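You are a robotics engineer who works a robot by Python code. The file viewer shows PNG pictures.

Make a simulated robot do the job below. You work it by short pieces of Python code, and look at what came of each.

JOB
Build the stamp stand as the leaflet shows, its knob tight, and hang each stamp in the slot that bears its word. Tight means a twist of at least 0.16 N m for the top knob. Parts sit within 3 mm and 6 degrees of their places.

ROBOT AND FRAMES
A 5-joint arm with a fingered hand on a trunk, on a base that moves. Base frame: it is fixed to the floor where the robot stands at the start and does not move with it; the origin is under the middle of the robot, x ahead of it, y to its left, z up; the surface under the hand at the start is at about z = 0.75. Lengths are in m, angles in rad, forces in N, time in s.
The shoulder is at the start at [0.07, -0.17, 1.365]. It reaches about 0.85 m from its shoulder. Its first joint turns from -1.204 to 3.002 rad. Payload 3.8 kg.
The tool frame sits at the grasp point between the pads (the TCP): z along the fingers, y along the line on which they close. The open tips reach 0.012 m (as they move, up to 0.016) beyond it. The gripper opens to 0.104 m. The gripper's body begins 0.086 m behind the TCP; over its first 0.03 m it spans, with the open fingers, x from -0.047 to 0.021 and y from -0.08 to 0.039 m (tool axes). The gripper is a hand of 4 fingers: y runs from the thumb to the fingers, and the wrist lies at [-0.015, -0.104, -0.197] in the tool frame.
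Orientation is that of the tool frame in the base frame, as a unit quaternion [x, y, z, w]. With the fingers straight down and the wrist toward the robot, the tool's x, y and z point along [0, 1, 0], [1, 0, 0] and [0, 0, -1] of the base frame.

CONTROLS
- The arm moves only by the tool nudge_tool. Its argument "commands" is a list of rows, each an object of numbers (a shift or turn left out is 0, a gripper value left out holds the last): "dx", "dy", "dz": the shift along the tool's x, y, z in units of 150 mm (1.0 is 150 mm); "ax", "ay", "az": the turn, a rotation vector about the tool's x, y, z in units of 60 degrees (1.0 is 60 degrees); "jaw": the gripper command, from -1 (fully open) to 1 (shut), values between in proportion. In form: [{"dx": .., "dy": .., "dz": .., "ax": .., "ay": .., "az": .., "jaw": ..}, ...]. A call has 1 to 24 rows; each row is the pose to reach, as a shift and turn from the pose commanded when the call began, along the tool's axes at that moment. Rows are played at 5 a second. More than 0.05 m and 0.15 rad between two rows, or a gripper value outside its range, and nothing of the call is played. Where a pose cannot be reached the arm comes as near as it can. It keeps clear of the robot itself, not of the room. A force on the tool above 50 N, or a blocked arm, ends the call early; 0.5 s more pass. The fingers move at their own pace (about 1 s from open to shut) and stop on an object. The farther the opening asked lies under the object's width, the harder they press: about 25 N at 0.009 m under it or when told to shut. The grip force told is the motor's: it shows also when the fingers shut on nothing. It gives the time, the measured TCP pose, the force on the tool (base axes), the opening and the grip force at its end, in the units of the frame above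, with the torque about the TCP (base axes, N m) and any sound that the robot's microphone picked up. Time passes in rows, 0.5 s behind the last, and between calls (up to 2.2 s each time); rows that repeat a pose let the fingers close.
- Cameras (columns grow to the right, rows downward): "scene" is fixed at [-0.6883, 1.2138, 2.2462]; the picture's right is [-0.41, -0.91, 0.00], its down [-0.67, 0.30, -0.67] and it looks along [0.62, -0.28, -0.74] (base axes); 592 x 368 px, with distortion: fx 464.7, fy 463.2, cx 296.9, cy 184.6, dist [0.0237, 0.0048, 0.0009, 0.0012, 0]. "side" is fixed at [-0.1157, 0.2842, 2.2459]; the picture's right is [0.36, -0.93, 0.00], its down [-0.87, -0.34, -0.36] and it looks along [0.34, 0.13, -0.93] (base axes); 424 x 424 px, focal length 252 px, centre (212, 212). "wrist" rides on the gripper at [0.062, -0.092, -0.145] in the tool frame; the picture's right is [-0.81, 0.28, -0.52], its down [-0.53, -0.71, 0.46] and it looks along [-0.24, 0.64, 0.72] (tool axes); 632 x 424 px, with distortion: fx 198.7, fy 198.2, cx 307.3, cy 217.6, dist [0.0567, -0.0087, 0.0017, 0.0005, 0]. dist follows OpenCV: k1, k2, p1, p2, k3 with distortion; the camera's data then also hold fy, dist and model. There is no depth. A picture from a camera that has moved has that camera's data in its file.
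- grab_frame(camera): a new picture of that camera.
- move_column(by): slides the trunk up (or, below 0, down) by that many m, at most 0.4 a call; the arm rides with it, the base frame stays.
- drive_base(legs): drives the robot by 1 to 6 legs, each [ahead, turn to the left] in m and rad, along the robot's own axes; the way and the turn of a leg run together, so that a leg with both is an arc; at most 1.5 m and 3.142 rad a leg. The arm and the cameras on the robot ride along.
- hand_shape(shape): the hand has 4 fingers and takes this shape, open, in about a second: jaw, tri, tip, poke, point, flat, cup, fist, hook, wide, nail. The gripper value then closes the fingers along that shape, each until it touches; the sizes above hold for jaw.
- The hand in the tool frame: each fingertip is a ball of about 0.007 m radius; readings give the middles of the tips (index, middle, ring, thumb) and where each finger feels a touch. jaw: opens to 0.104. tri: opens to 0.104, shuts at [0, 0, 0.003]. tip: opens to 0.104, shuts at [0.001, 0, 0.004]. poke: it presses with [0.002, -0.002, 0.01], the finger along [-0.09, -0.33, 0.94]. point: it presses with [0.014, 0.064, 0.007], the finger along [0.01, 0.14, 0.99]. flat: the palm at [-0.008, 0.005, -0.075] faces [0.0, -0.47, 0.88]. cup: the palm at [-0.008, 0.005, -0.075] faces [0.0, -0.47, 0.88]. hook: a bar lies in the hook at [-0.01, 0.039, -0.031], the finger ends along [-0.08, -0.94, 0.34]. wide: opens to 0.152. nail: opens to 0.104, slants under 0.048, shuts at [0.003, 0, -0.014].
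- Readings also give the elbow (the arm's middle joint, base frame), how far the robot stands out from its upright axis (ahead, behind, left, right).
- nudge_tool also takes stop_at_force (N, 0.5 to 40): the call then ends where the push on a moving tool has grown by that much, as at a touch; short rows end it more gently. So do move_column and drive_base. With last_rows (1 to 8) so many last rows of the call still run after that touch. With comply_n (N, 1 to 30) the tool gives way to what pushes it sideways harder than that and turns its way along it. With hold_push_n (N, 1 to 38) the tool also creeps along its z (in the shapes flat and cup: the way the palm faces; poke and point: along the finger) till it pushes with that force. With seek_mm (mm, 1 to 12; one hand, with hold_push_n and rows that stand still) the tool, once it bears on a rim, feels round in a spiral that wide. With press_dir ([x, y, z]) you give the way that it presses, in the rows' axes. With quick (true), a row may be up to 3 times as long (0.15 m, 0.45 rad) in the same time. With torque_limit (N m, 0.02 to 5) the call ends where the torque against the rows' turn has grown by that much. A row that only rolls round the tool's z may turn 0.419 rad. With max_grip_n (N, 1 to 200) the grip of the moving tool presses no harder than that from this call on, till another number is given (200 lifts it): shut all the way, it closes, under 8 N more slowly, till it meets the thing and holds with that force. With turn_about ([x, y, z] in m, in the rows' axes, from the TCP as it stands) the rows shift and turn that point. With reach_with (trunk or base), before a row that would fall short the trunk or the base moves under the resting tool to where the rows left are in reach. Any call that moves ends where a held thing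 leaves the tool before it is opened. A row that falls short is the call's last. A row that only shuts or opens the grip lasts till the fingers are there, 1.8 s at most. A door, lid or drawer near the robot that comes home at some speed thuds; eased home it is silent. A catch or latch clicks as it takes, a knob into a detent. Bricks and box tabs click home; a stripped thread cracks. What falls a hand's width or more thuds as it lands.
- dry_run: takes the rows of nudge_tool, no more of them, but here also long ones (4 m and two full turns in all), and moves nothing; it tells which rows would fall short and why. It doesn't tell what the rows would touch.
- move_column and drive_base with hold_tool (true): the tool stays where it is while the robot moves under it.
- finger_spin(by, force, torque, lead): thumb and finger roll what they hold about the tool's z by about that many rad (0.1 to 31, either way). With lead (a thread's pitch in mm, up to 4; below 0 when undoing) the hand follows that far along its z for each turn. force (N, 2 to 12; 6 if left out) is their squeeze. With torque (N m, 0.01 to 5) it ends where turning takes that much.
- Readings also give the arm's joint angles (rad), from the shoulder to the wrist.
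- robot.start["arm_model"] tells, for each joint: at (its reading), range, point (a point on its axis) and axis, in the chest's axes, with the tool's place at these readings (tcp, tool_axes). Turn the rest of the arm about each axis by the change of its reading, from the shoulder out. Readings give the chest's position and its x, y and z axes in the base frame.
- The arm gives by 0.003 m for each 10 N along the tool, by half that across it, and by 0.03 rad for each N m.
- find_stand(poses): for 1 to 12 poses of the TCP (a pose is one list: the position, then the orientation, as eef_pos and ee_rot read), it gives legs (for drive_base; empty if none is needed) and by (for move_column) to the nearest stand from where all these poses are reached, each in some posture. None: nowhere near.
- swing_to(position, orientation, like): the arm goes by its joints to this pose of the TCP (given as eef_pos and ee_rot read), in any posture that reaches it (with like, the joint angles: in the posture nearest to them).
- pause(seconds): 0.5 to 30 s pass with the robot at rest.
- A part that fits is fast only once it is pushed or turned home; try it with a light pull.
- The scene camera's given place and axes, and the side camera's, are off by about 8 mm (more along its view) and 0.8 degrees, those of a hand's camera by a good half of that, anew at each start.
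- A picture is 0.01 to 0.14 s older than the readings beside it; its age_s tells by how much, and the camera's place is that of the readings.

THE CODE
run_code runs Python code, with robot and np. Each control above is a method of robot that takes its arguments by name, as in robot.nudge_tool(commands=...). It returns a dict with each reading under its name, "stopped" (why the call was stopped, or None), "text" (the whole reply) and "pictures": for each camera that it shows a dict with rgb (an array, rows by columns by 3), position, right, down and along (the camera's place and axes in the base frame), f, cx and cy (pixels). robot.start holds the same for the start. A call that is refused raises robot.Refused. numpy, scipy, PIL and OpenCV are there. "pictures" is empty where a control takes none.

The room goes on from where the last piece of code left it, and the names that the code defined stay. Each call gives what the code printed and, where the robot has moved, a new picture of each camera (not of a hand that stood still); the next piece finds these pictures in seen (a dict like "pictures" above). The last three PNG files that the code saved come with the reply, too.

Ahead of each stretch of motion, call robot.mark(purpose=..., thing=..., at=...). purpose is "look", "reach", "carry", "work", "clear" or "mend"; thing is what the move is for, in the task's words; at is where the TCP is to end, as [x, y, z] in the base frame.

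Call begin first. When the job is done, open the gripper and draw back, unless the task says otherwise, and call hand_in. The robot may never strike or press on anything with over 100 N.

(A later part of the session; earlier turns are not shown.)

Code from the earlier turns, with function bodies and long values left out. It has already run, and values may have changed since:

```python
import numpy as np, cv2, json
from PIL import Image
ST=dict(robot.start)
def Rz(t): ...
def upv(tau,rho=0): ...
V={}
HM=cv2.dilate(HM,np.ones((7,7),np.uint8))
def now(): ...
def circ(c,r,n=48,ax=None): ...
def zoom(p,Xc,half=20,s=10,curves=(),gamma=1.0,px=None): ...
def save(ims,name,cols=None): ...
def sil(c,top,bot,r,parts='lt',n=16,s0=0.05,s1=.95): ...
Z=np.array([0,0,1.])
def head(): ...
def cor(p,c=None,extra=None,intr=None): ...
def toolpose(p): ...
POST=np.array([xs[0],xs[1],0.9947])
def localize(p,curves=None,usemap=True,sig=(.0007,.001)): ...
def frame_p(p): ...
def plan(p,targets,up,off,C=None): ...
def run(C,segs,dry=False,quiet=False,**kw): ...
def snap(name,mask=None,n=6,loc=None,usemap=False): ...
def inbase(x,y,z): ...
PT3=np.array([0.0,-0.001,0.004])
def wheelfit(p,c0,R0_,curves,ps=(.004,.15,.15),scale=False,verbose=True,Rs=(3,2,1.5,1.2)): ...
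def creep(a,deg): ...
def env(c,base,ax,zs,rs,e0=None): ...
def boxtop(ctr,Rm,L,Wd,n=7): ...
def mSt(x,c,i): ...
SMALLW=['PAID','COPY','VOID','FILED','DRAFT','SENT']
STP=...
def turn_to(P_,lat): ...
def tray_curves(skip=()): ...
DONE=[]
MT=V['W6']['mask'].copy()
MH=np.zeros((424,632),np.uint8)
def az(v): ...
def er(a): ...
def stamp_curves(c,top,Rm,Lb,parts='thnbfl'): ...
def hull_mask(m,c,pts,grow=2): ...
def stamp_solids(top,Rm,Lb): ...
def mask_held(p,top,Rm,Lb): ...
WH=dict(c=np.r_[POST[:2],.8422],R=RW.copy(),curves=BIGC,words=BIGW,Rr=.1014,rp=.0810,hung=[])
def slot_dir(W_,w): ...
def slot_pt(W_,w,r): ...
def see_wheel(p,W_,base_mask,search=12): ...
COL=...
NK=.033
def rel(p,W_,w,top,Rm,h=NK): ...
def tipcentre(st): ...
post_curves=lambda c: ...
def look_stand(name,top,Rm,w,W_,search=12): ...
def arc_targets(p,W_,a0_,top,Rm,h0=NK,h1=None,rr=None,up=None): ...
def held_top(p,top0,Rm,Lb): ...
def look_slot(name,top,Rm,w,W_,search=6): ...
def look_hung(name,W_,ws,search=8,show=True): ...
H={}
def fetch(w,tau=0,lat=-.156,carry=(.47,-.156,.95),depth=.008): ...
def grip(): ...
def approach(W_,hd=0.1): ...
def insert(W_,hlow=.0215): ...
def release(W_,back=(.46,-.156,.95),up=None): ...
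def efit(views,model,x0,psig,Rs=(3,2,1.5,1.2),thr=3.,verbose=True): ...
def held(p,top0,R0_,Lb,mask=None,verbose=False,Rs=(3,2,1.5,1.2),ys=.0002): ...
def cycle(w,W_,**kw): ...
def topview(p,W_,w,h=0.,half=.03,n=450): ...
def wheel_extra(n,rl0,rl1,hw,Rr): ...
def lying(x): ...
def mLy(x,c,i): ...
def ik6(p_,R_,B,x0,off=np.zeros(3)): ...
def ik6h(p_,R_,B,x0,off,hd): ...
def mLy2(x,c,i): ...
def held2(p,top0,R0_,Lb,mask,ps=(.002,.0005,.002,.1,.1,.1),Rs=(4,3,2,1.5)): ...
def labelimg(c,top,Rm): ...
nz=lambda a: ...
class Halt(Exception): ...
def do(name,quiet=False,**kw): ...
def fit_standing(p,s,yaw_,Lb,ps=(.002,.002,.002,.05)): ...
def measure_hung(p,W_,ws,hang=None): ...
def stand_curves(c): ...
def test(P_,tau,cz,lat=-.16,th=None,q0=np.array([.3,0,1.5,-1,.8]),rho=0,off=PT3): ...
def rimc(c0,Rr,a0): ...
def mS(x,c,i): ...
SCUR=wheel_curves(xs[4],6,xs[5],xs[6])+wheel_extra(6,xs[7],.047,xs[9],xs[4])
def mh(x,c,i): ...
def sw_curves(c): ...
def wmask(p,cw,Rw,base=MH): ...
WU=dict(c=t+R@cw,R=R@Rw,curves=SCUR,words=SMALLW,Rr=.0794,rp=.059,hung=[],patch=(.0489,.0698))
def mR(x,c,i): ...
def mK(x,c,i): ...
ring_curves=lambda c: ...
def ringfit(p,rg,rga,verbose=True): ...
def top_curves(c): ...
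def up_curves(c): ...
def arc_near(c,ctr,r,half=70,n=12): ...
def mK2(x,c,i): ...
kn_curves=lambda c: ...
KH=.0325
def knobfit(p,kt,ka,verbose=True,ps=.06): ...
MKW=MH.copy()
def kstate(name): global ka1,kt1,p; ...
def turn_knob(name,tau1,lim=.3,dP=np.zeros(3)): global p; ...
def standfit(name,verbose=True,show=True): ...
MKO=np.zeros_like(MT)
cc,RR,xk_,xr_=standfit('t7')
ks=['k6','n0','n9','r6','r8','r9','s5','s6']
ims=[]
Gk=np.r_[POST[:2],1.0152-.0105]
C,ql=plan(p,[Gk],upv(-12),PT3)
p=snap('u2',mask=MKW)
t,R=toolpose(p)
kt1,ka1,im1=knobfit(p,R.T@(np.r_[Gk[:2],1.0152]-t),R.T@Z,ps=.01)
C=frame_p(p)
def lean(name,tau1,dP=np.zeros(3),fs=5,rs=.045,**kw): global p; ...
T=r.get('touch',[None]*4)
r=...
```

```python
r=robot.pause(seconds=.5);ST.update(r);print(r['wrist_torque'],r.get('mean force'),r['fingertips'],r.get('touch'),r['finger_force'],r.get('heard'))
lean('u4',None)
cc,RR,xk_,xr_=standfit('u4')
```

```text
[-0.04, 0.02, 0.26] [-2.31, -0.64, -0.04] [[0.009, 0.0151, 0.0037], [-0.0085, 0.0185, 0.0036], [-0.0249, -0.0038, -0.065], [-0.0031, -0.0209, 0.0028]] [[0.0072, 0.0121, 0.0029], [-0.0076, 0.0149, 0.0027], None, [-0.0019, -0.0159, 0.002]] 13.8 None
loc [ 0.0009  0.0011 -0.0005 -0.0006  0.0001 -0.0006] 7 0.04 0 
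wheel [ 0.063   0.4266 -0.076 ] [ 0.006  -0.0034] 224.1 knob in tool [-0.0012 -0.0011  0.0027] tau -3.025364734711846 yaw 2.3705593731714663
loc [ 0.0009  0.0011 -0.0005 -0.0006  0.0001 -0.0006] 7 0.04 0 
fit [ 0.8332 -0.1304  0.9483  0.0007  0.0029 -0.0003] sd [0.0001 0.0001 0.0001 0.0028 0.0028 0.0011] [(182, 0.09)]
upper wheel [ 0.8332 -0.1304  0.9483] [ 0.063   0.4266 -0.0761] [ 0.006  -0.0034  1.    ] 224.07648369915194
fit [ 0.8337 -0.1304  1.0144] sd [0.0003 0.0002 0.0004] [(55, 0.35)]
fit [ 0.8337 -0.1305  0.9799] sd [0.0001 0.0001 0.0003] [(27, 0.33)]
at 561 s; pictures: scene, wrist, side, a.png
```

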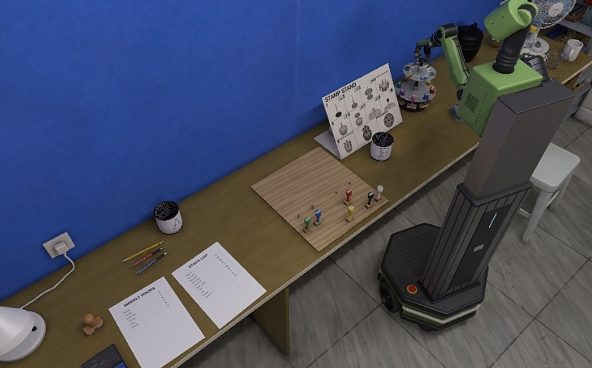

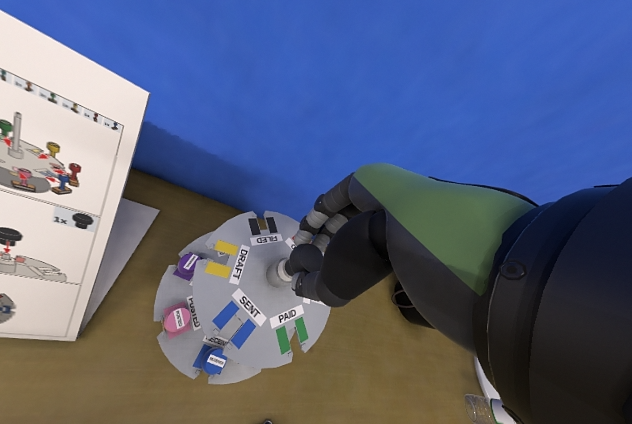

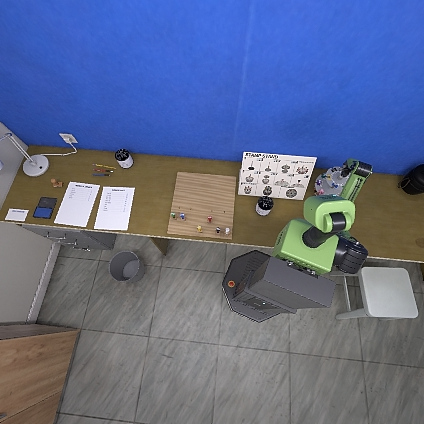

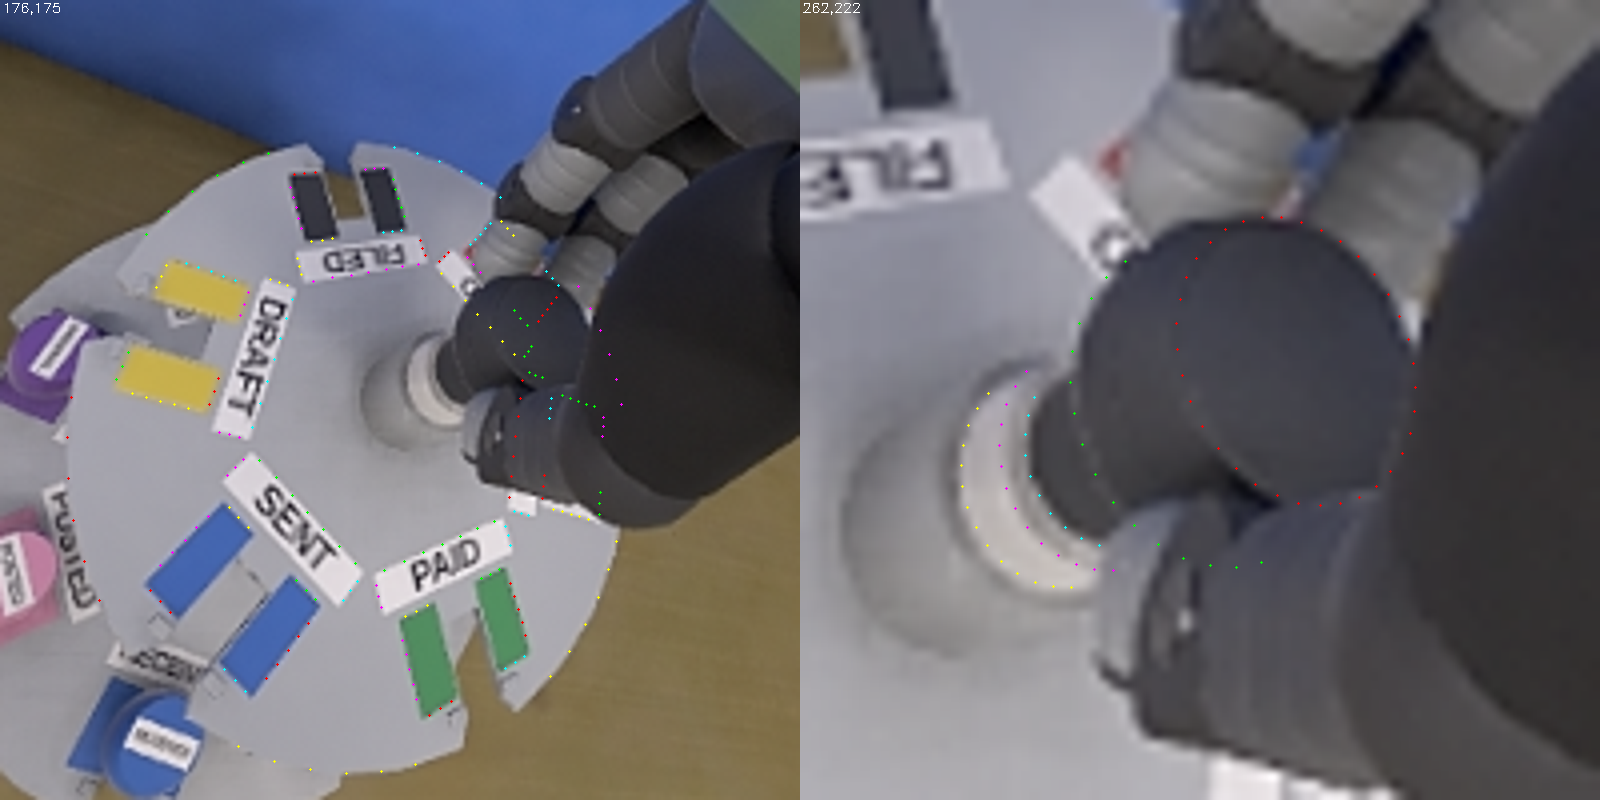

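```python
t,R=toolpose(p);Pw=t+R@PT3
bk=inbase(.47,-.156,.975)
C,ql=plan(p,[Pw+Z*.026,Pw+Z*.032-np.array([.055,0,0]),bk],[R.T@Z,upv(0),upv(0)],PT3)
robot.mark(purpose='clear',thing='top knob',at=[float(v) for v in bk])
r=run(C,[('wait',2,.046),(ql[:1],.046,.013),(ql[1:],.036,.03)])
p=snap('u5',mask=MT)
Image.fromarray(p['rgb']).resize((1264,848),Image.BICUBIC).save('a.png')
print(COL,DONE,{k:v for k,v in WH.items() if k!='curves'})
```

```text
t=564.6 p=[0.6581, -0.1202, 0.979] F=[-0.2, -0.2, 0.3] T=[-0.02, -0.01, 0.0] gap=0.0354 grip=0.2 xyh=[0.1951, 0.0478, -0.026] q [ 0.223  0.005  2.285 -1.862  0.016] cz 1.2915  
  rows 12 tcp [ 0.6579 -0.1204  0.9805] err mm [-0.474   0.7124  1.5463]
{'RECEIVED': (50, 85, 165), 'URGENT': (165, 45, 48), 'CHECKED': (200, 175, 60), 'APPROVED': (55, 125, 75), 'OVERDUE': (205, 110, 55), 'ENTERED': (55, 130, 140), 'ORIGINAL': (108, 70, 150), 'POSTED': (205, 130, 170), 'COPY': (220, 220, 220), 'FILED': (50, 50, 55), 'SENT': (50, 85, 165), 'VOID': (165, 45, 48), 'DRAFT': (200, 175, 60), 'PAID': (55, 125, 75)} ['POSTED', 'RECEIVED', 'URGENT', 'CHECKED', 'APPROVED', 'OVERDUE', 'ENTERED', 'ORIGINAL'] {'c': array([ 0.8281, -0.1289,  0.8433]), 'R': array([[-0.9896,  0.1437, -0.0038],
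       [-0.1437, -0.9896,  0.0042],
       [-0.0031,  0.0047,  1.    ]]), 'words': ['RECEIVED', 'URGENT', 'CHECKED', 'APPROVED', 'OVERDUE', 'ENTERED', 'ORIGINAL', 'POSTED'], 'Rr': 0.1014, 'rp': 0.0809, 'hung': ['POSTED', 'RECEIVED', 'URGENT', 'CHECKED', 'APPROVED', 'OVERDUE', 'ENTERED', 'ORIGINAL']}
at 565 s; pictures: scene, wrist, side, a.png
```

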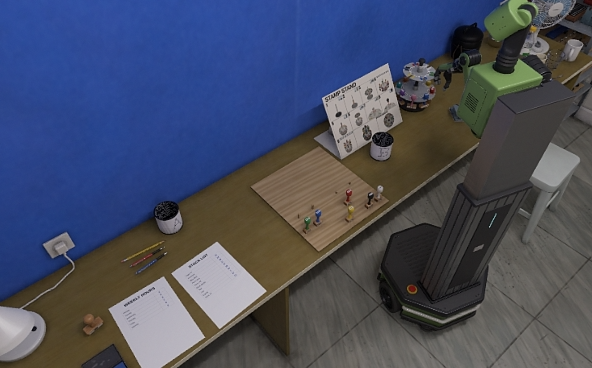

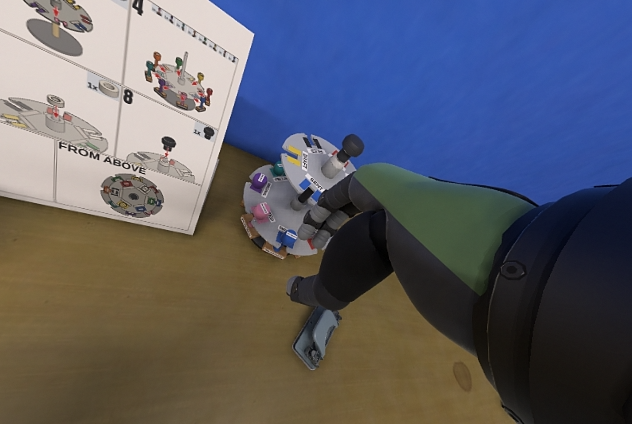

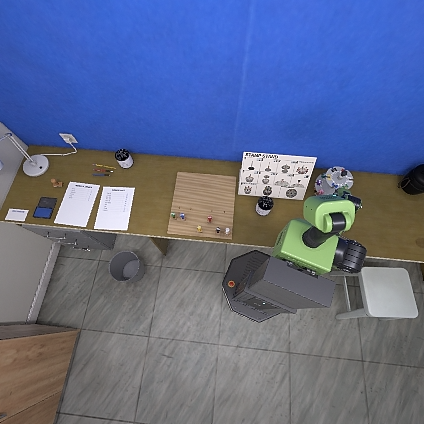

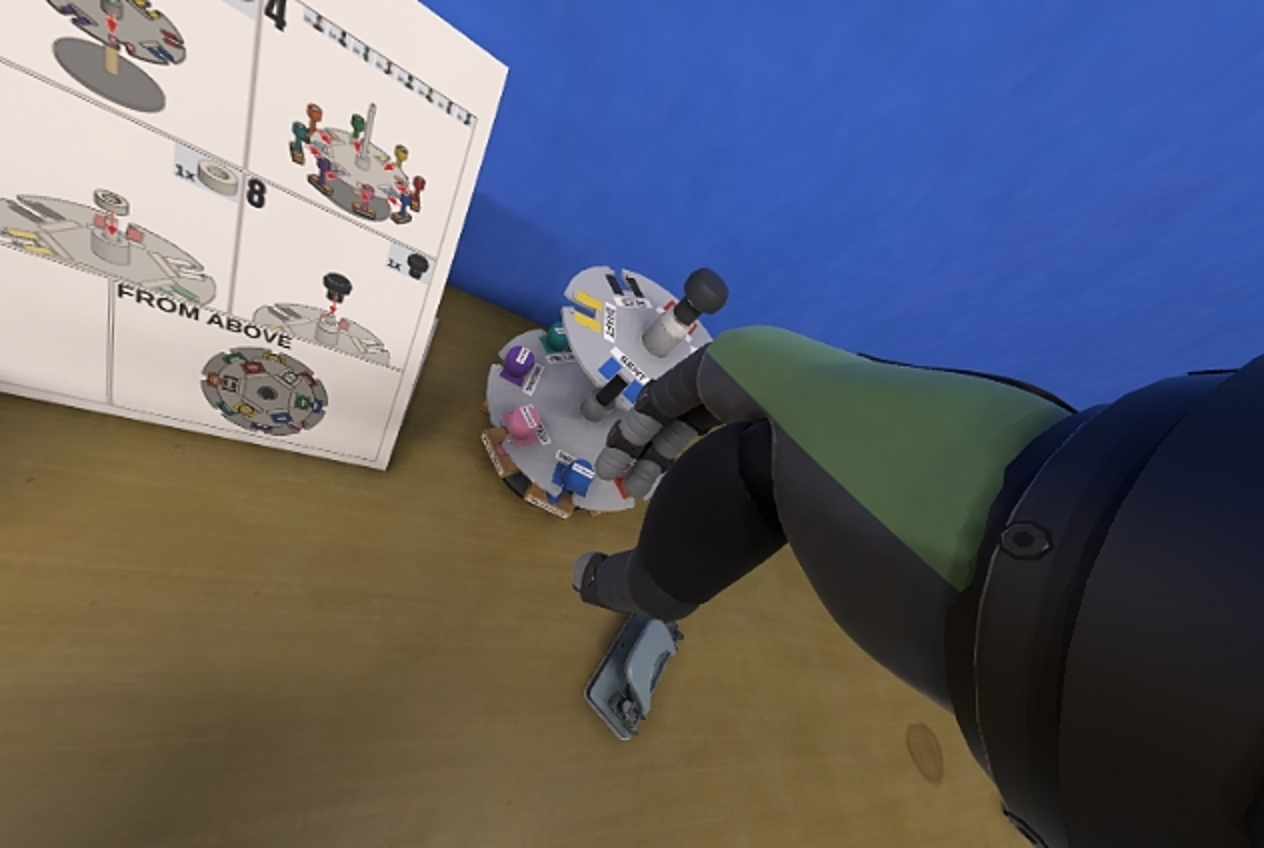

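```python
KTOP=np.r_[POST[:2],1.015]
def post_curves(c): return [circ(KTOP,.0127,24),arc_near(c,KTOP-Z*.0139,.0149,80,10)]+sil(c,np.r_[POST[:2],.9705],np.r_[POST[:2],.9495],.0128,'l',n=8)
p=V['u5'];p['ext']=None;localize(p,None,usemap=True,sig=(.001,.0015));c=cor(p)
def m(x,c,i):
    top=x[:3];return [circ(top,.0127,36),arc_near(c,top-Z*.0139,.0149,80,16),arc_near(c,top-Z*KH,.0093,55,10)]
for k in('u1','u2'):
    V[k]['ext']=None;localize(V[k],None,usemap=True,sig=(.001,.0015))
x_=efit([p,V['u1'],dict(V['t7'],mask=MKO)],m,KTOP,[.002,.002,.002],Rs=(2,1.5,1.2,1),thr=2)
WH['c']=np.r_[POST[:2],.8433];WH['R']=Rz(np.radians(-4))@WH['R']
m_=p['mask'].copy();hull_mask(m_,c,[circ(WU['c'],.081,30)],1)
cu=see_wheel(p,WH,m_,8);cs=measure_hung(dict(p,mask=m_),WH,WH['words'])
save([zoom(p,KTOP-Z*.03,25,14,m(x_,c,0)+[arc_near(c,np.r_[POST[:2],.980],.011,90,12)],.7),zoom(p,WH['c'],50,7,cu+cs,.8)],'a.png')
q_=V['u1'];m_=q_['mask'].copy();hull_mask(m_,cor(q_),[circ(WU['c'],.081,30)],1);W2=dict(WH)
cu=see_wheel(q_,W2,m_,8);cs=measure_hung(dict(q_,mask=m_),W2,WH['words'])
```

```text
loc [ 0.0008  0.0002 -0.0003  0.0013  0.0004 -0.0001] 53 0.04 0 
loc [ 0.0001  0.0016  0.0004 -0.0013 -0.0009  0.0001] 15 0.04 0 
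loc [0.0014 0.0004 0.0002 0.0001 0.0005 0.0002] 12 0.05 0 
fit [ 0.8337 -0.1312  1.0141] sd [0.0001 0.0001 0.0001] [(60, 0.15), (57, 0.21), (54, 0.21)]
wheel [ -0.7659   0.0773 844.0462] tilt [-0.0181  0.0028] turned 0 0 {'RECEIVED': np.float64(183.8)}
  RECEIVED: r 80.7 side 1.2 hang 20.6 lean -0.6 -1.4 yaw -2.2
  ORIGINAL: r 82.3 side 0.4 hang 20.5 lean 0.6 0.2 yaw -0.2
  POSTED: r 81.8 side 0.1 hang 20.5 lean 1.1 -1.0 yaw 0.2
wheel [ -0.0727   0.1942 844.179 ] tilt [-0.0013 -0.0007] turned 0 0 {'RECEIVED': np.float64(184.0)}
  RECEIVED: r 81.4 side -0.0 hang 20.5 lean -1.7 0.2 yaw -1.0
  ORIGINAL: r 82.6 side -0.4 hang 20.5 lean -0.6 -0.2 yaw 0.8
  POSTED: r 82.0 side 0.3 hang 20.5 lean -0.2 -0.1 yaw -3.4
at 565 s; pictures: a.png
```

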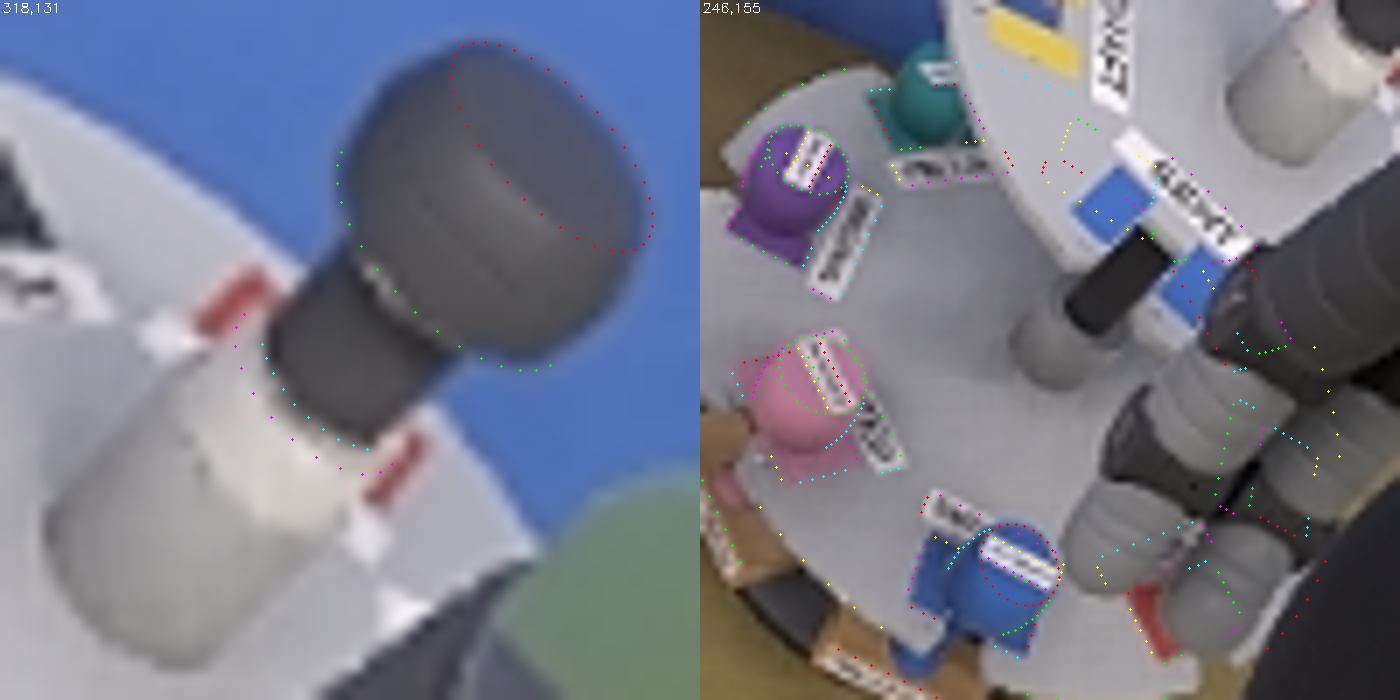

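```python
POST[:2]=[.8335,-.131];KTOP=np.r_[POST[:2],1.0142];WU['c']=np.r_[POST[:2],.9484]
B=np.array([.1935,.0475])
for cz in(1.2915,1.35,1.39):
    print('cz',cz)
    for w in SMALLW:
        s=STP[w][:3];o=[]
        for dz in(-.0098,.03,.08):
            q,e,y,th=test(s+Z*dz,0,cz,lat=-.156);o.append((q[[0,2,3]].round(2).tolist(),round(e,4)))
        print(' ',w,round(th,2),round(y,1),o)
    for a,r_ in[(110,.115),(80,.105),(50,.1),(50,.059),(110,.059)]:
        q,e,y,th=test(WU['c']+er(a)*r_+Z*.023,0,cz,th=.1);print('  slot',a,r_,q.round(2),round(e,4),round(y,1))
```

```text
cz 1.2915
  PAID 1.64 93.7 [([0.55, 1.17, -1.07], np.float64(0.0)), ([0.56, 1.29, -1.2], np.float64(0.0)), ([0.6, 1.4, -1.35], np.float64(0.0))]
  COPY 1.63 93.3 [([-0.49, 2.35, -1.21], np.float64(0.0)), ([-0.46, 2.47, -1.37], np.float64(0.0)), ([-0.33, 2.51, -1.56], np.float64(0.0281))]
  VOID 1.54 87.7 [([-0.05, 2.0, -1.31], np.float64(0.0)), ([-0.01, 2.11, -1.45], np.float64(0.0)), ([0.07, 2.22, -1.64], np.float64(0.0))]
  FILED 1.66 94.8 [([-0.33, 2.25, -1.27], np.float64(0.0)), ([-0.29, 2.36, -1.43], np.float64(0.0)), ([-0.19, 2.49, -1.65], np.float64(0.0))]
  DRAFT 1.71 97.4 [([-0.01, 1.96, -1.3], np.float64(0.0)), ([0.03, 2.07, -1.45], np.float64(0.0)), ([0.1, 2.18, -1.63], np.float64(0.0))]
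  SENT 1.62 92.6 [([0.38, 1.44, -1.18], np.float64(0.0)), ([0.4, 1.55, -1.31], np.float64(0.0)), ([0.46, 1.65, -1.46], np.float64(0.0))]
  slot 110 0.115 [ 0.49 -0.05  1.8  -1.65 -0.08] 0.0 10.6
  slot 80 0.105 [ 0.63 -0.03  1.54 -1.53 -0.03] 0.0 8.1
  slot 50 0.1 [ 0.75  0.03  1.32 -1.42  0.03] 0.0 3.0
  slot 50 0.059 [ 0.67  0.08  1.48 -1.5   0.11] 0.0 -2.0
  slot 110 0.059 [ 0.52  0.06  1.75 -1.63  0.09] 0.0 -0.1
cz 1.35
  PAID 1.64 93.7 [([0.56, 0.94, -0.85], np.float64(0.0)), ([0.55, 1.11, -1.01], np.float64(0.0)), ([0.56, 1.26, -1.17], np.float64(0.0))]
  COPY 1.63 93.0 [([-0.51, 2.15, -0.99], np.float64(0.0)), ([-0.5, 2.29, -1.14], np.float64(0.0)), ([-0.47, 2.45, -1.33], np.float64(0.0))]
  VOID 1.54 87.7 [([-0.08, 1.83, -1.1], np.float64(0.0)), ([-0.07, 1.95, -1.24], np.float64(0.0)), ([-0.02, 2.09, -1.42], np.float64(0.0))]
  FILED 1.66 94.9 [([-0.35, 2.06, -1.06], np.float64(0.0)), ([-0.34, 2.19, -1.2], np.float64(0.0)), ([-0.3, 2.34, -1.4], np.float64(0.0))]
  DRAFT 1.71 97.4 [([-0.04, 1.79, -1.1], np.float64(0.0)), ([-0.03, 1.91, -1.24], np.float64(0.0)), ([0.02, 2.05, -1.42], np.float64(0.0))]
  SENT 1.62 92.6 [([0.37, 1.25, -0.98], np.float64(0.0)), ([0.37, 1.39, -1.11], np.float64(0.0)), ([0.4, 1.53, -1.28], np.float64(0.0))]
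  slot 110 0.115 [ 0.41 -0.05  1.71 -1.47 -0.07] 0.0 10.3
  slot 80 0.105 [ 0.56 -0.02  1.45 -1.37 -0.03] 0.0 8.0
  slot 50 0.1 [ 0.69  0.03  1.21 -1.26  0.03] 0.0 3.1
  slot 50 0.059 [ 0.6   0.08  1.38 -1.34  0.11] 0.0 -1.6
  slot 110 0.059 [ 0.44  0.06  1.66 -1.45  0.09] 0.0 0.3
cz 1.39
  PAID 1.64 93.7 [([0.62, 0.7, -0.67], np.float64(0.0)), ([0.56, 0.94, -0.85], np.float64(0.0)), ([0.55, 1.14, -1.04], np.float64(0.0))]
  COPY 1.63 93.1 [([-0.5, 2.0, -0.86], np.float64(0.0)), ([-0.51, 2.15, -0.99], np.float64(0.0)), ([-0.5, 2.32, -1.17], np.float64(0.0))]
  VOID 1.54 87.7 [([-0.08, 1.69, -0.96], np.float64(0.0)), ([-0.08, 1.83, -1.1], np.float64(0.0)), ([-0.06, 1.98, -1.28], np.float64(0.0))]
  FILED 1.66 94.9 [([-0.35, 1.91, -0.92], np.float64(0.0)), ([-0.35, 2.05, -1.06], np.float64(0.0)), ([-0.33, 2.22, -1.24], np.float64(0.0))]
  DRAFT 1.71 97.4 [([-0.04, 1.65, -0.96], np.float64(0.0)), ([-0.04, 1.79, -1.1], np.float64(0.0)), ([-0.02, 1.94, -1.27], np.float64(0.0))]
  SENT 1.62 92.6 [([0.39, 1.08, -0.82], np.float64(0.0)), ([0.37, 1.25, -0.97], np.float64(0.0)), ([0.37, 1.42, -1.15], np.float64(0.0))]
  slot 110 0.115 [ 0.36 -0.05  1.63 -1.35 -0.07] 0.0 10.0
  slot 80 0.105 [ 0.53 -0.02  1.36 -1.24 -0.03] 0.0 7.9
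  slot 50 0.1 [ 0.67  0.03  1.12 -1.14  0.03] 0.0 3.2
  slot 50 0.059 [ 0.57  0.07  1.29 -1.22  0.1 ] 0.0 -1.3
  slot 110 0.059 [ 0.39  0.06  1.58 -1.33  0.09] 0.0 0.6
at 565 s; pictures: none, as the robot has not moved
```

```python
_see0=see_wheel
def see_wheel(p,W_,base_mask,search=12):
    m=base_mask.copy();c=cor(p)
    hull_mask(m,c,[circ(KTOP,.014,12),circ(KTOP-Z*.015,.016,12)],1);hull_mask(m,c,[circ(KTOP-Z*.015,.0095,12),circ(KTOP-Z*.034,.011,12),circ(KTOP-Z*.043,.013,12)],1)
    W_['c']=np.r_[POST[:2],W_['c'][2]] if 'z0' not in W_ else np.r_[POST[:2],W_['z0']]
    return _see0(p,W_,m,search)
WU['z0']=.9484
def grip(col=0):
    w,p,s,d,up=H['w'],H['p'],H['s'],H['d'],H['up'];t,R=toolpose(p);g=s-Z*H['depth'] if np.linalg.norm(d)>.001 else t+R@PT3
    C,ql=plan(p,[g],up,PT3)
    segs=([(ql[:1],.032,.01)] if np.linalg.norm(d)>.001 else [])+[('wait',3,'shut')]
    r=run(C,segs,quiet=True,max_grip_n=12)
    T=r.get('touch',[None]*4);print('touch',T,'gap',r['finger_gap'],r['finger_force'])
    if T[0] is None or T[1] is None or T[3] is None: print('grip incomplete');return
    robot.mark(purpose='carry',thing='stamp '+w,at=[0.82,-0.074,0.956])
    pp=snap('c_'+w,mask=MH,n=2);pp['ext']=p['ext'];t,R=toolpose(pp);top0,R0_=R.T@(s-t),R.T@Rz(H['yaw']);Pw=t+R@PT3
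    if H.get('col'):
        do('move_column',quiet=True,by=H.pop('col'));pp=snap('c_'+w,mask=MH,n=1);pp['ext']=p['ext']
    C,ql=plan(pp,[Pw+Z*.085,inbase(*H['carry'])],R.T@Z,PT3)
    r=run(C,[(ql,None,.028)],quiet=True);print('grip',r['finger_force'],r.get('touch'))
    p2=snap('d_'+w,mask=MH)
    top,Rm,im=held(p2,top0,R0_,STP[w][4]);H.update(top=top,Rm=Rm)
    save([H['lab'],cv2.resize(im,(240,240),interpolation=cv2.INTER_AREA)],'a.png');return True
def approach2(W_,hd=0.1):
    w,top,Rm=H['w'],H['top'],H['Rm']
    r=do('drive_base',quiet=True,legs=[[0.0,float(hd-head())]]);print('grip',r['finger_force'],r.get('touch'))
    p,top,Rm,ims0,rl=look_stand('e_'+w,top,Rm,w,W_,10);a_s=az(slot_dir(W_,w))
    way=[W_['c']+er(a)*.106+Z*.002 for a in np.linspace(105,a_s,4)[:-1]] if a_s<85 else []
    way+=[slot_pt(W_,w,W_['Rr']+.023),slot_pt(W_,w,W_['Rr']+.012)]
    C,ql=plan(p,way,Rm[:,2],top-Rm[:,2]*NK)
    r=run(C,[(ql,None,.022)],quiet=True)
    p,top,Rm,ims,rl=look_stand('f_'+w,top,Rm,w,W_,3);H.update(p=p,top=top,Rm=Rm,rl=rl)
    save(ims0[1:]+ims,'b.png');return rl
def insert2(W_,hlow=.0215):
    w,p,top,Rm=H['w'],H['p'],H['top'],H['Rm'];rp=W_['rp']+.0005;a0_=az(slot_dir(W_,w))
    T1=[slot_pt(W_,w,W_['Rr']+.003),slot_pt(W_,w,rp+.0007)]
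    _,aend=arc_targets(p,W_,a0_,top,Rm);n=max(1,int(abs(a0_-aend)/8));sg=np.sign(aend-a0_)
    zt=lambda a:-(er(a)@W_['R'][:,2])*rp*Z
    T2=[W_['c']+er(a)*rp+zt(a)+Z*(-.004*((i+1)/n)**2) for i,a in enumerate(np.linspace(a0_,aend+sg*1.2,n+1)[1:])]
    T3=[W_['c']+er(aend)*(rp-.0003)+zt(aend)+Z*(hlow-NK)]
    C,ql=plan(p,T1+T2+T3,Rm[:,2],top-Rm[:,2]*NK)
    r=run(C,[(ql[:2],None,.007),(ql[2:-1],None,.008),(ql[-1:],None,.004)],quiet=True,stop_at_force=3)
    if r is None: return
    print('aend',round(aend,1),'F',r['ft_force'],r['stopped'] or '')
    if r['stopped']: return
    W_['R']=Rz(np.radians(aend-a0_))@W_['R']
    p,top,ims,rl=look_slot('h_'+w,top,Rm,w,W_);H.update(p=p,top=top,rl=rl);save(ims,'c.png');return rl
CARRY=(.47,-.156,.98)
H['col']=.07
ok=fetch('DRAFT',carry=CARRY,depth=.0098)
if ok: rl=approach2(WU)
```

```text
t=569.0 p=[0.2855, 0.5349, 0.98] F=[0.0, -0.8, 0.0] T=[-0.05, 0.01, -0.01] gap=0.0354 grip=0.0 xyh=[0.1904, 0.0477, 1.701] q [ 0.227  0.005  2.283 -1.866  0.009] cz 1.2915  
loc [ 0.0009  0.0006  0.0008 -0.0004  0.0009  0.0012] 0  143 0.41
loc [ 0.0006  0.0002 -0.0001 -0.0001  0.0003  0.0014] 0  70 0.2
stamp off its grid place [-0.2175 -0.2179] yaw 0.5
pinch-head [-0.5194  0.92    0.6983] F [0.3, 0.3, 0.2]
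touch [[0.0063, 0.0095, 0.0038], [-0.0058, 0.0092, 0.0043], None, [-0.0003, -0.0122, 0.002]] gap 0.0194 8.9
grip 12.1 [[0.0069, 0.009, 0.0037], [-0.0074, 0.01, 0.0029], None, [0.0004, -0.0115, 0.0019]]
held [ 0.0005 -0.0005 -0.0068] axis [-0.0464  0.0001] long [0.1855 0.9826] tips [-0.0001 -0.0004  0.0023]
grip 12.1 [[0.0072, 0.0094, 0.0033], [-0.0061, 0.01, 0.0039], None, [-0.0004, -0.0111, 0.002]]
held [ 0.     -0.0003 -0.0064] axis [-0.0502 -0.0075] long [0.1943 0.9808] tips [ 0.0009 -0.0001  0.0019]
loc [ 0.0013  0.0016 -0.     -0.0006 -0.0005 -0.    ] 60 0.03 0 
wheel [ -0.3515   0.5311 948.204 ] tilt [0.0067 0.0058] turned 0 1 {'PAID': np.float64(224.0)}
  slot az 104.0 neck r 108.2 side 136.6 top over disc 41.3 front az 106.8 lean 3.3
held [-0.0004 -0.0001 -0.0052] axis [-0.0557 -0.0211] long [0.2085 0.9775] tips [-0.0002  0.0002  0.003 ]
loc [ 0.0011  0.0012 -0.0009  0.      0.0008  0.0023] 48 0.03 16 0.23
wheel [ -0.7744   0.7823 948.7342] tilt [-0.0004 -0.0028] turned -1 25 {'PAID': np.float64(224.0)}
  slot az 104.0 neck r 90.6 side -0.8 top over disc 29.9 front az 112.8 lean 0.7
at 583 s; pictures: scene, wrist, side, a.png, b.png
```

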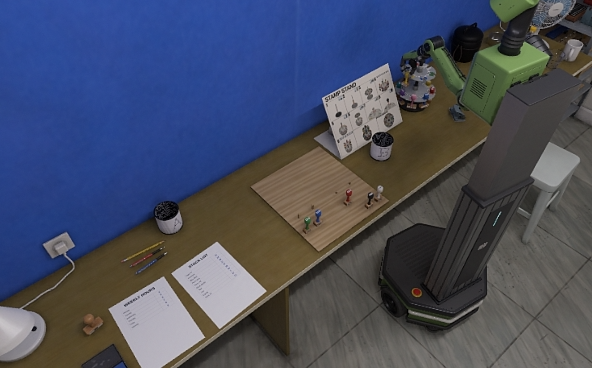

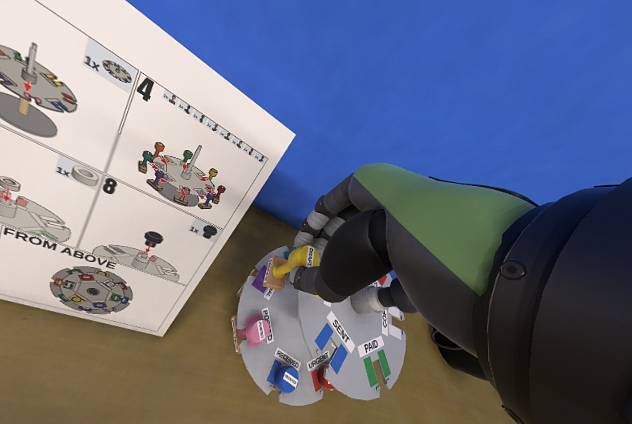

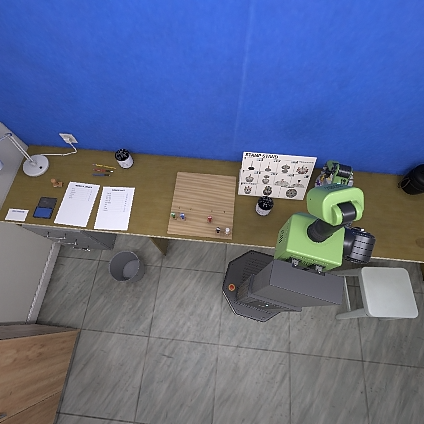

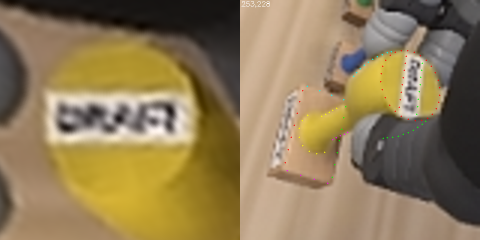

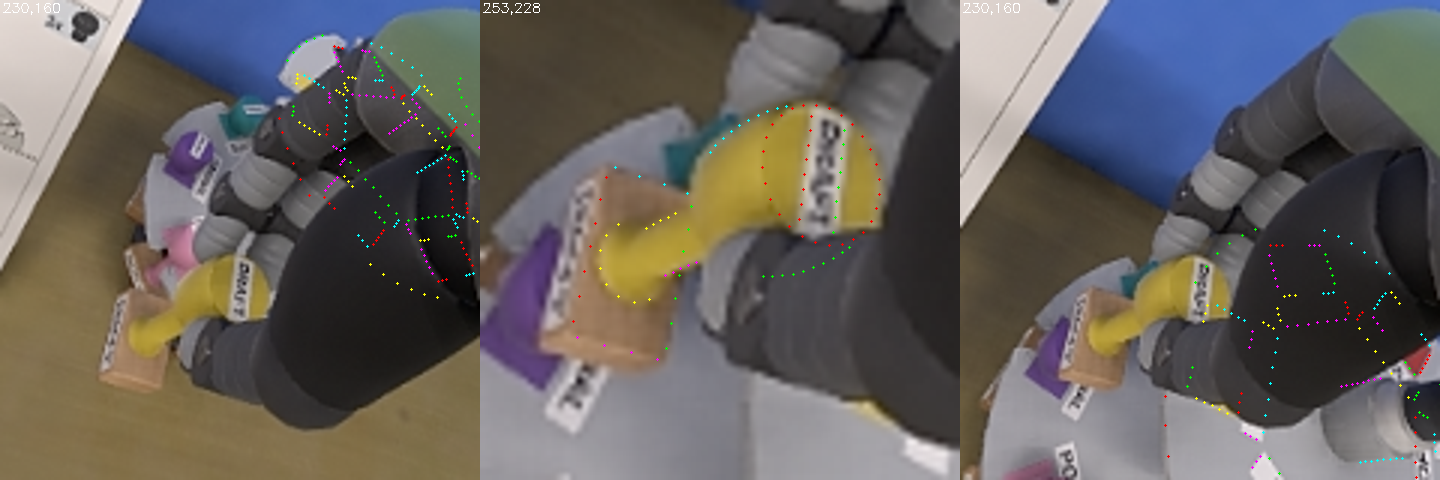

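```python
ims=[]
for k,w in [('b_DRAFT','DRAFT'),('r2','VOID'),('r3','VOID'),('s2','FILED'),('r2','DRAFT'),('s2','DRAFT')]:
    p_=V[k];c=cor(p_);s=STP[w]
    ims.append(zoom(p_,s[:3]-Z*.045,45,5,stamp_curves(c,s[:3],Rz(s[3]),s[4]),.8))
save(ims,'a.png',3)
```

```text
at 583 s; pictures: a.png
```

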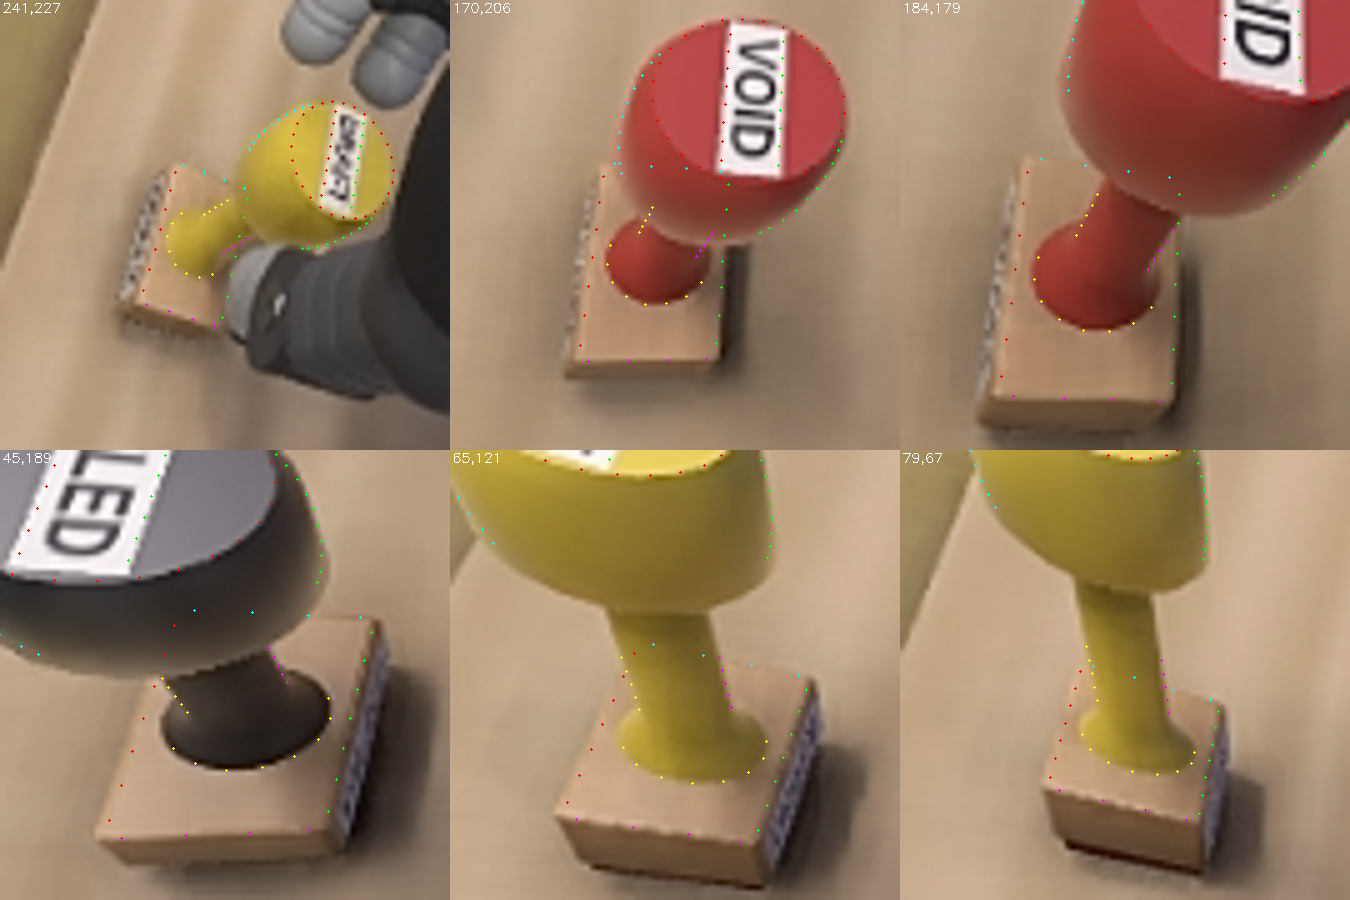

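```python
rl=insert2(WU)
```

```text
aend 107.5 F [0.0, -1.5, -0.3] 
  top shift [ 0.01    0.0314 -0.4464] yaw 0.6 tips [-0.0005 -0.0007  0.0025]
loc [-0.      0.0011  0.0002 -0.0007  0.0006 -0.0022] 32 0.04 3 0.12
wheel [ -0.8827   0.7027 948.7484] tilt [ 0.0019 -0.0052] turned 1 26 {'PAID': np.float64(229.5)}
  slot az 109.5 neck r 59.2 side -2.1 top over disc 21.4 front az 107.8 lean 0.3
at 585 s; pictures: scene, wrist, side, c.png
```

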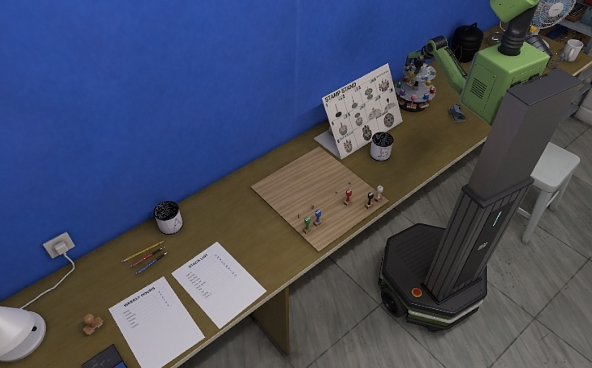

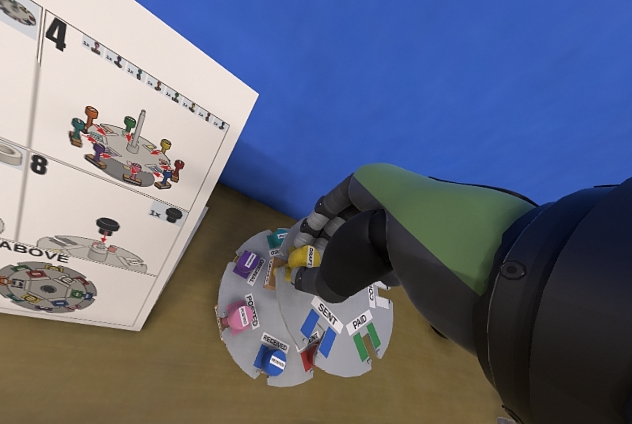

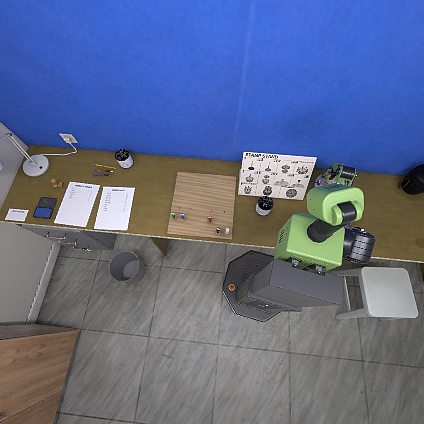

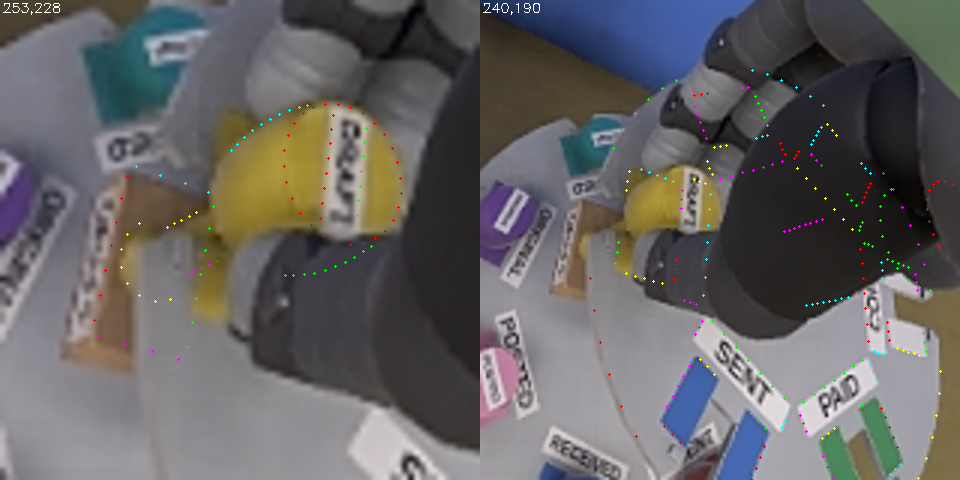

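```python
def release2(W_,back=CARRY):
    w,p=H['w'],H['p'];t,R=toolpose(p);Pw=t+R@PT3
    C,ql=plan(p,[Pw+Z*.028,inbase(*back)],[R.T@Z,upv(0)],PT3)
    robot.mark(purpose='clear',thing='stamp '+w,at=[float(v) for v in inbase(*back)])
    r=run(C,[('wait',2,.036),(ql[:1],.036,.014),(ql[1:],.036,.03)],quiet=True)
    DONE.append(w);W_['hung'].append(w)
    p=snap('j_'+w,mask=MT);localize(p,None,usemap=True,sig=(.001,.0015))
    save([zoom(p,slot_pt(W_,w,.05),40,8,[],.8)],'d.png')
def check_prev(name,W_):
    p=V[name];cs=measure_hung(p,W_,W_['hung']);return cs
release2(WU)
ok=fetch('FILED',carry=CARRY,depth=.0102)
if ok:
    rl=approach2(WU);cs=check_prev('f_FILED',WU)
```

```text
loc [ 0.0012  0.0009  0.0009 -0.0008  0.0004  0.0002] 60 0.04 0 
t=592.5 p=[0.3094, 0.5293, 0.9829] F=[0.4, 0.0, 0.0] T=[0.04, 0.02, -0.03] gap=0.0366 grip=0.0 xyh=[0.1863, 0.0476, 1.647] q [ 0.091  0.002  2.173 -1.62  -0.002] cz 1.3575  
loc [ 0.0012  0.001  -0.     -0.0011  0.0019  0.0016] 0  170 0.33
loc [0.0009 0.0007 0.0004 0.0005 0.0014 0.0006] 0  154 0.16
stamp off its grid place [-0.0226 -0.0565] yaw 0.3
pinch-head [-0.7167  0.3163  0.2346] F [-0.7, -0.4, -0.1]
touch [[0.0062, 0.0091, 0.0045], [-0.006, 0.0118, 0.0036], None, [0.0005, -0.011, 0.0031]] gap 0.0167 9.5
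grip 11.7 [[0.0048, 0.0086, 0.0039], [-0.0068, 0.0119, 0.0031], None, [0.0006, -0.01, 0.0038]]
held [-0.0012 -0.0002 -0.0064] axis [-0.0114  0.0136] long [0.2147 0.9766] tips [-0.0005 -0.0003  0.0034]
grip 12.2 [[0.0042, 0.0087, 0.0037], [-0.0067, 0.0118, 0.004], None, [-0.0003, -0.0107, 0.0028]]
held [-0.0016 -0.0003 -0.0066] axis [-0.0189  0.0101] long [0.1864 0.9825] tips [-0.0005 -0.0003  0.0034]
loc [ 0.002   0.0004  0.0007  0.0005 -0.0004  0.    ] 60 0.03 0 
wheel [ -0.2605   0.2677 948.1973] tilt [0.0076 0.007 ] turned 0 0 {'PAID': np.float64(230.9)}
  slot az 50.9 neck r -42.9 side 169.9 top over disc 41.4 front az 106.7 lean 1.6
held [-0.0014 -0.0002 -0.0061] axis [-0.0216  0.009 ] long [0.1786 0.9839] tips [ 0.0001 -0.0002  0.0034]
loc [ 0.0004  0.0008 -0.0002 -0.0002 -0.0001  0.0004] 7 0.08 50 0.22
wheel [ -0.5279   0.5001 948.2801] tilt [ 0.0052 -0.0014] turned -1 6 {'PAID': np.float64(229.3)}
  slot az 49.3 neck r 91.4 side 3.1 top over disc 31.2 front az 104.5 lean 0.3
  DRAFT: r 60.8 side -0.0 hang 20.5 lean 1.0 -0.6 yaw 0.1
at 606 s; pictures: scene, wrist, side, d.png, a.png, b.png
```

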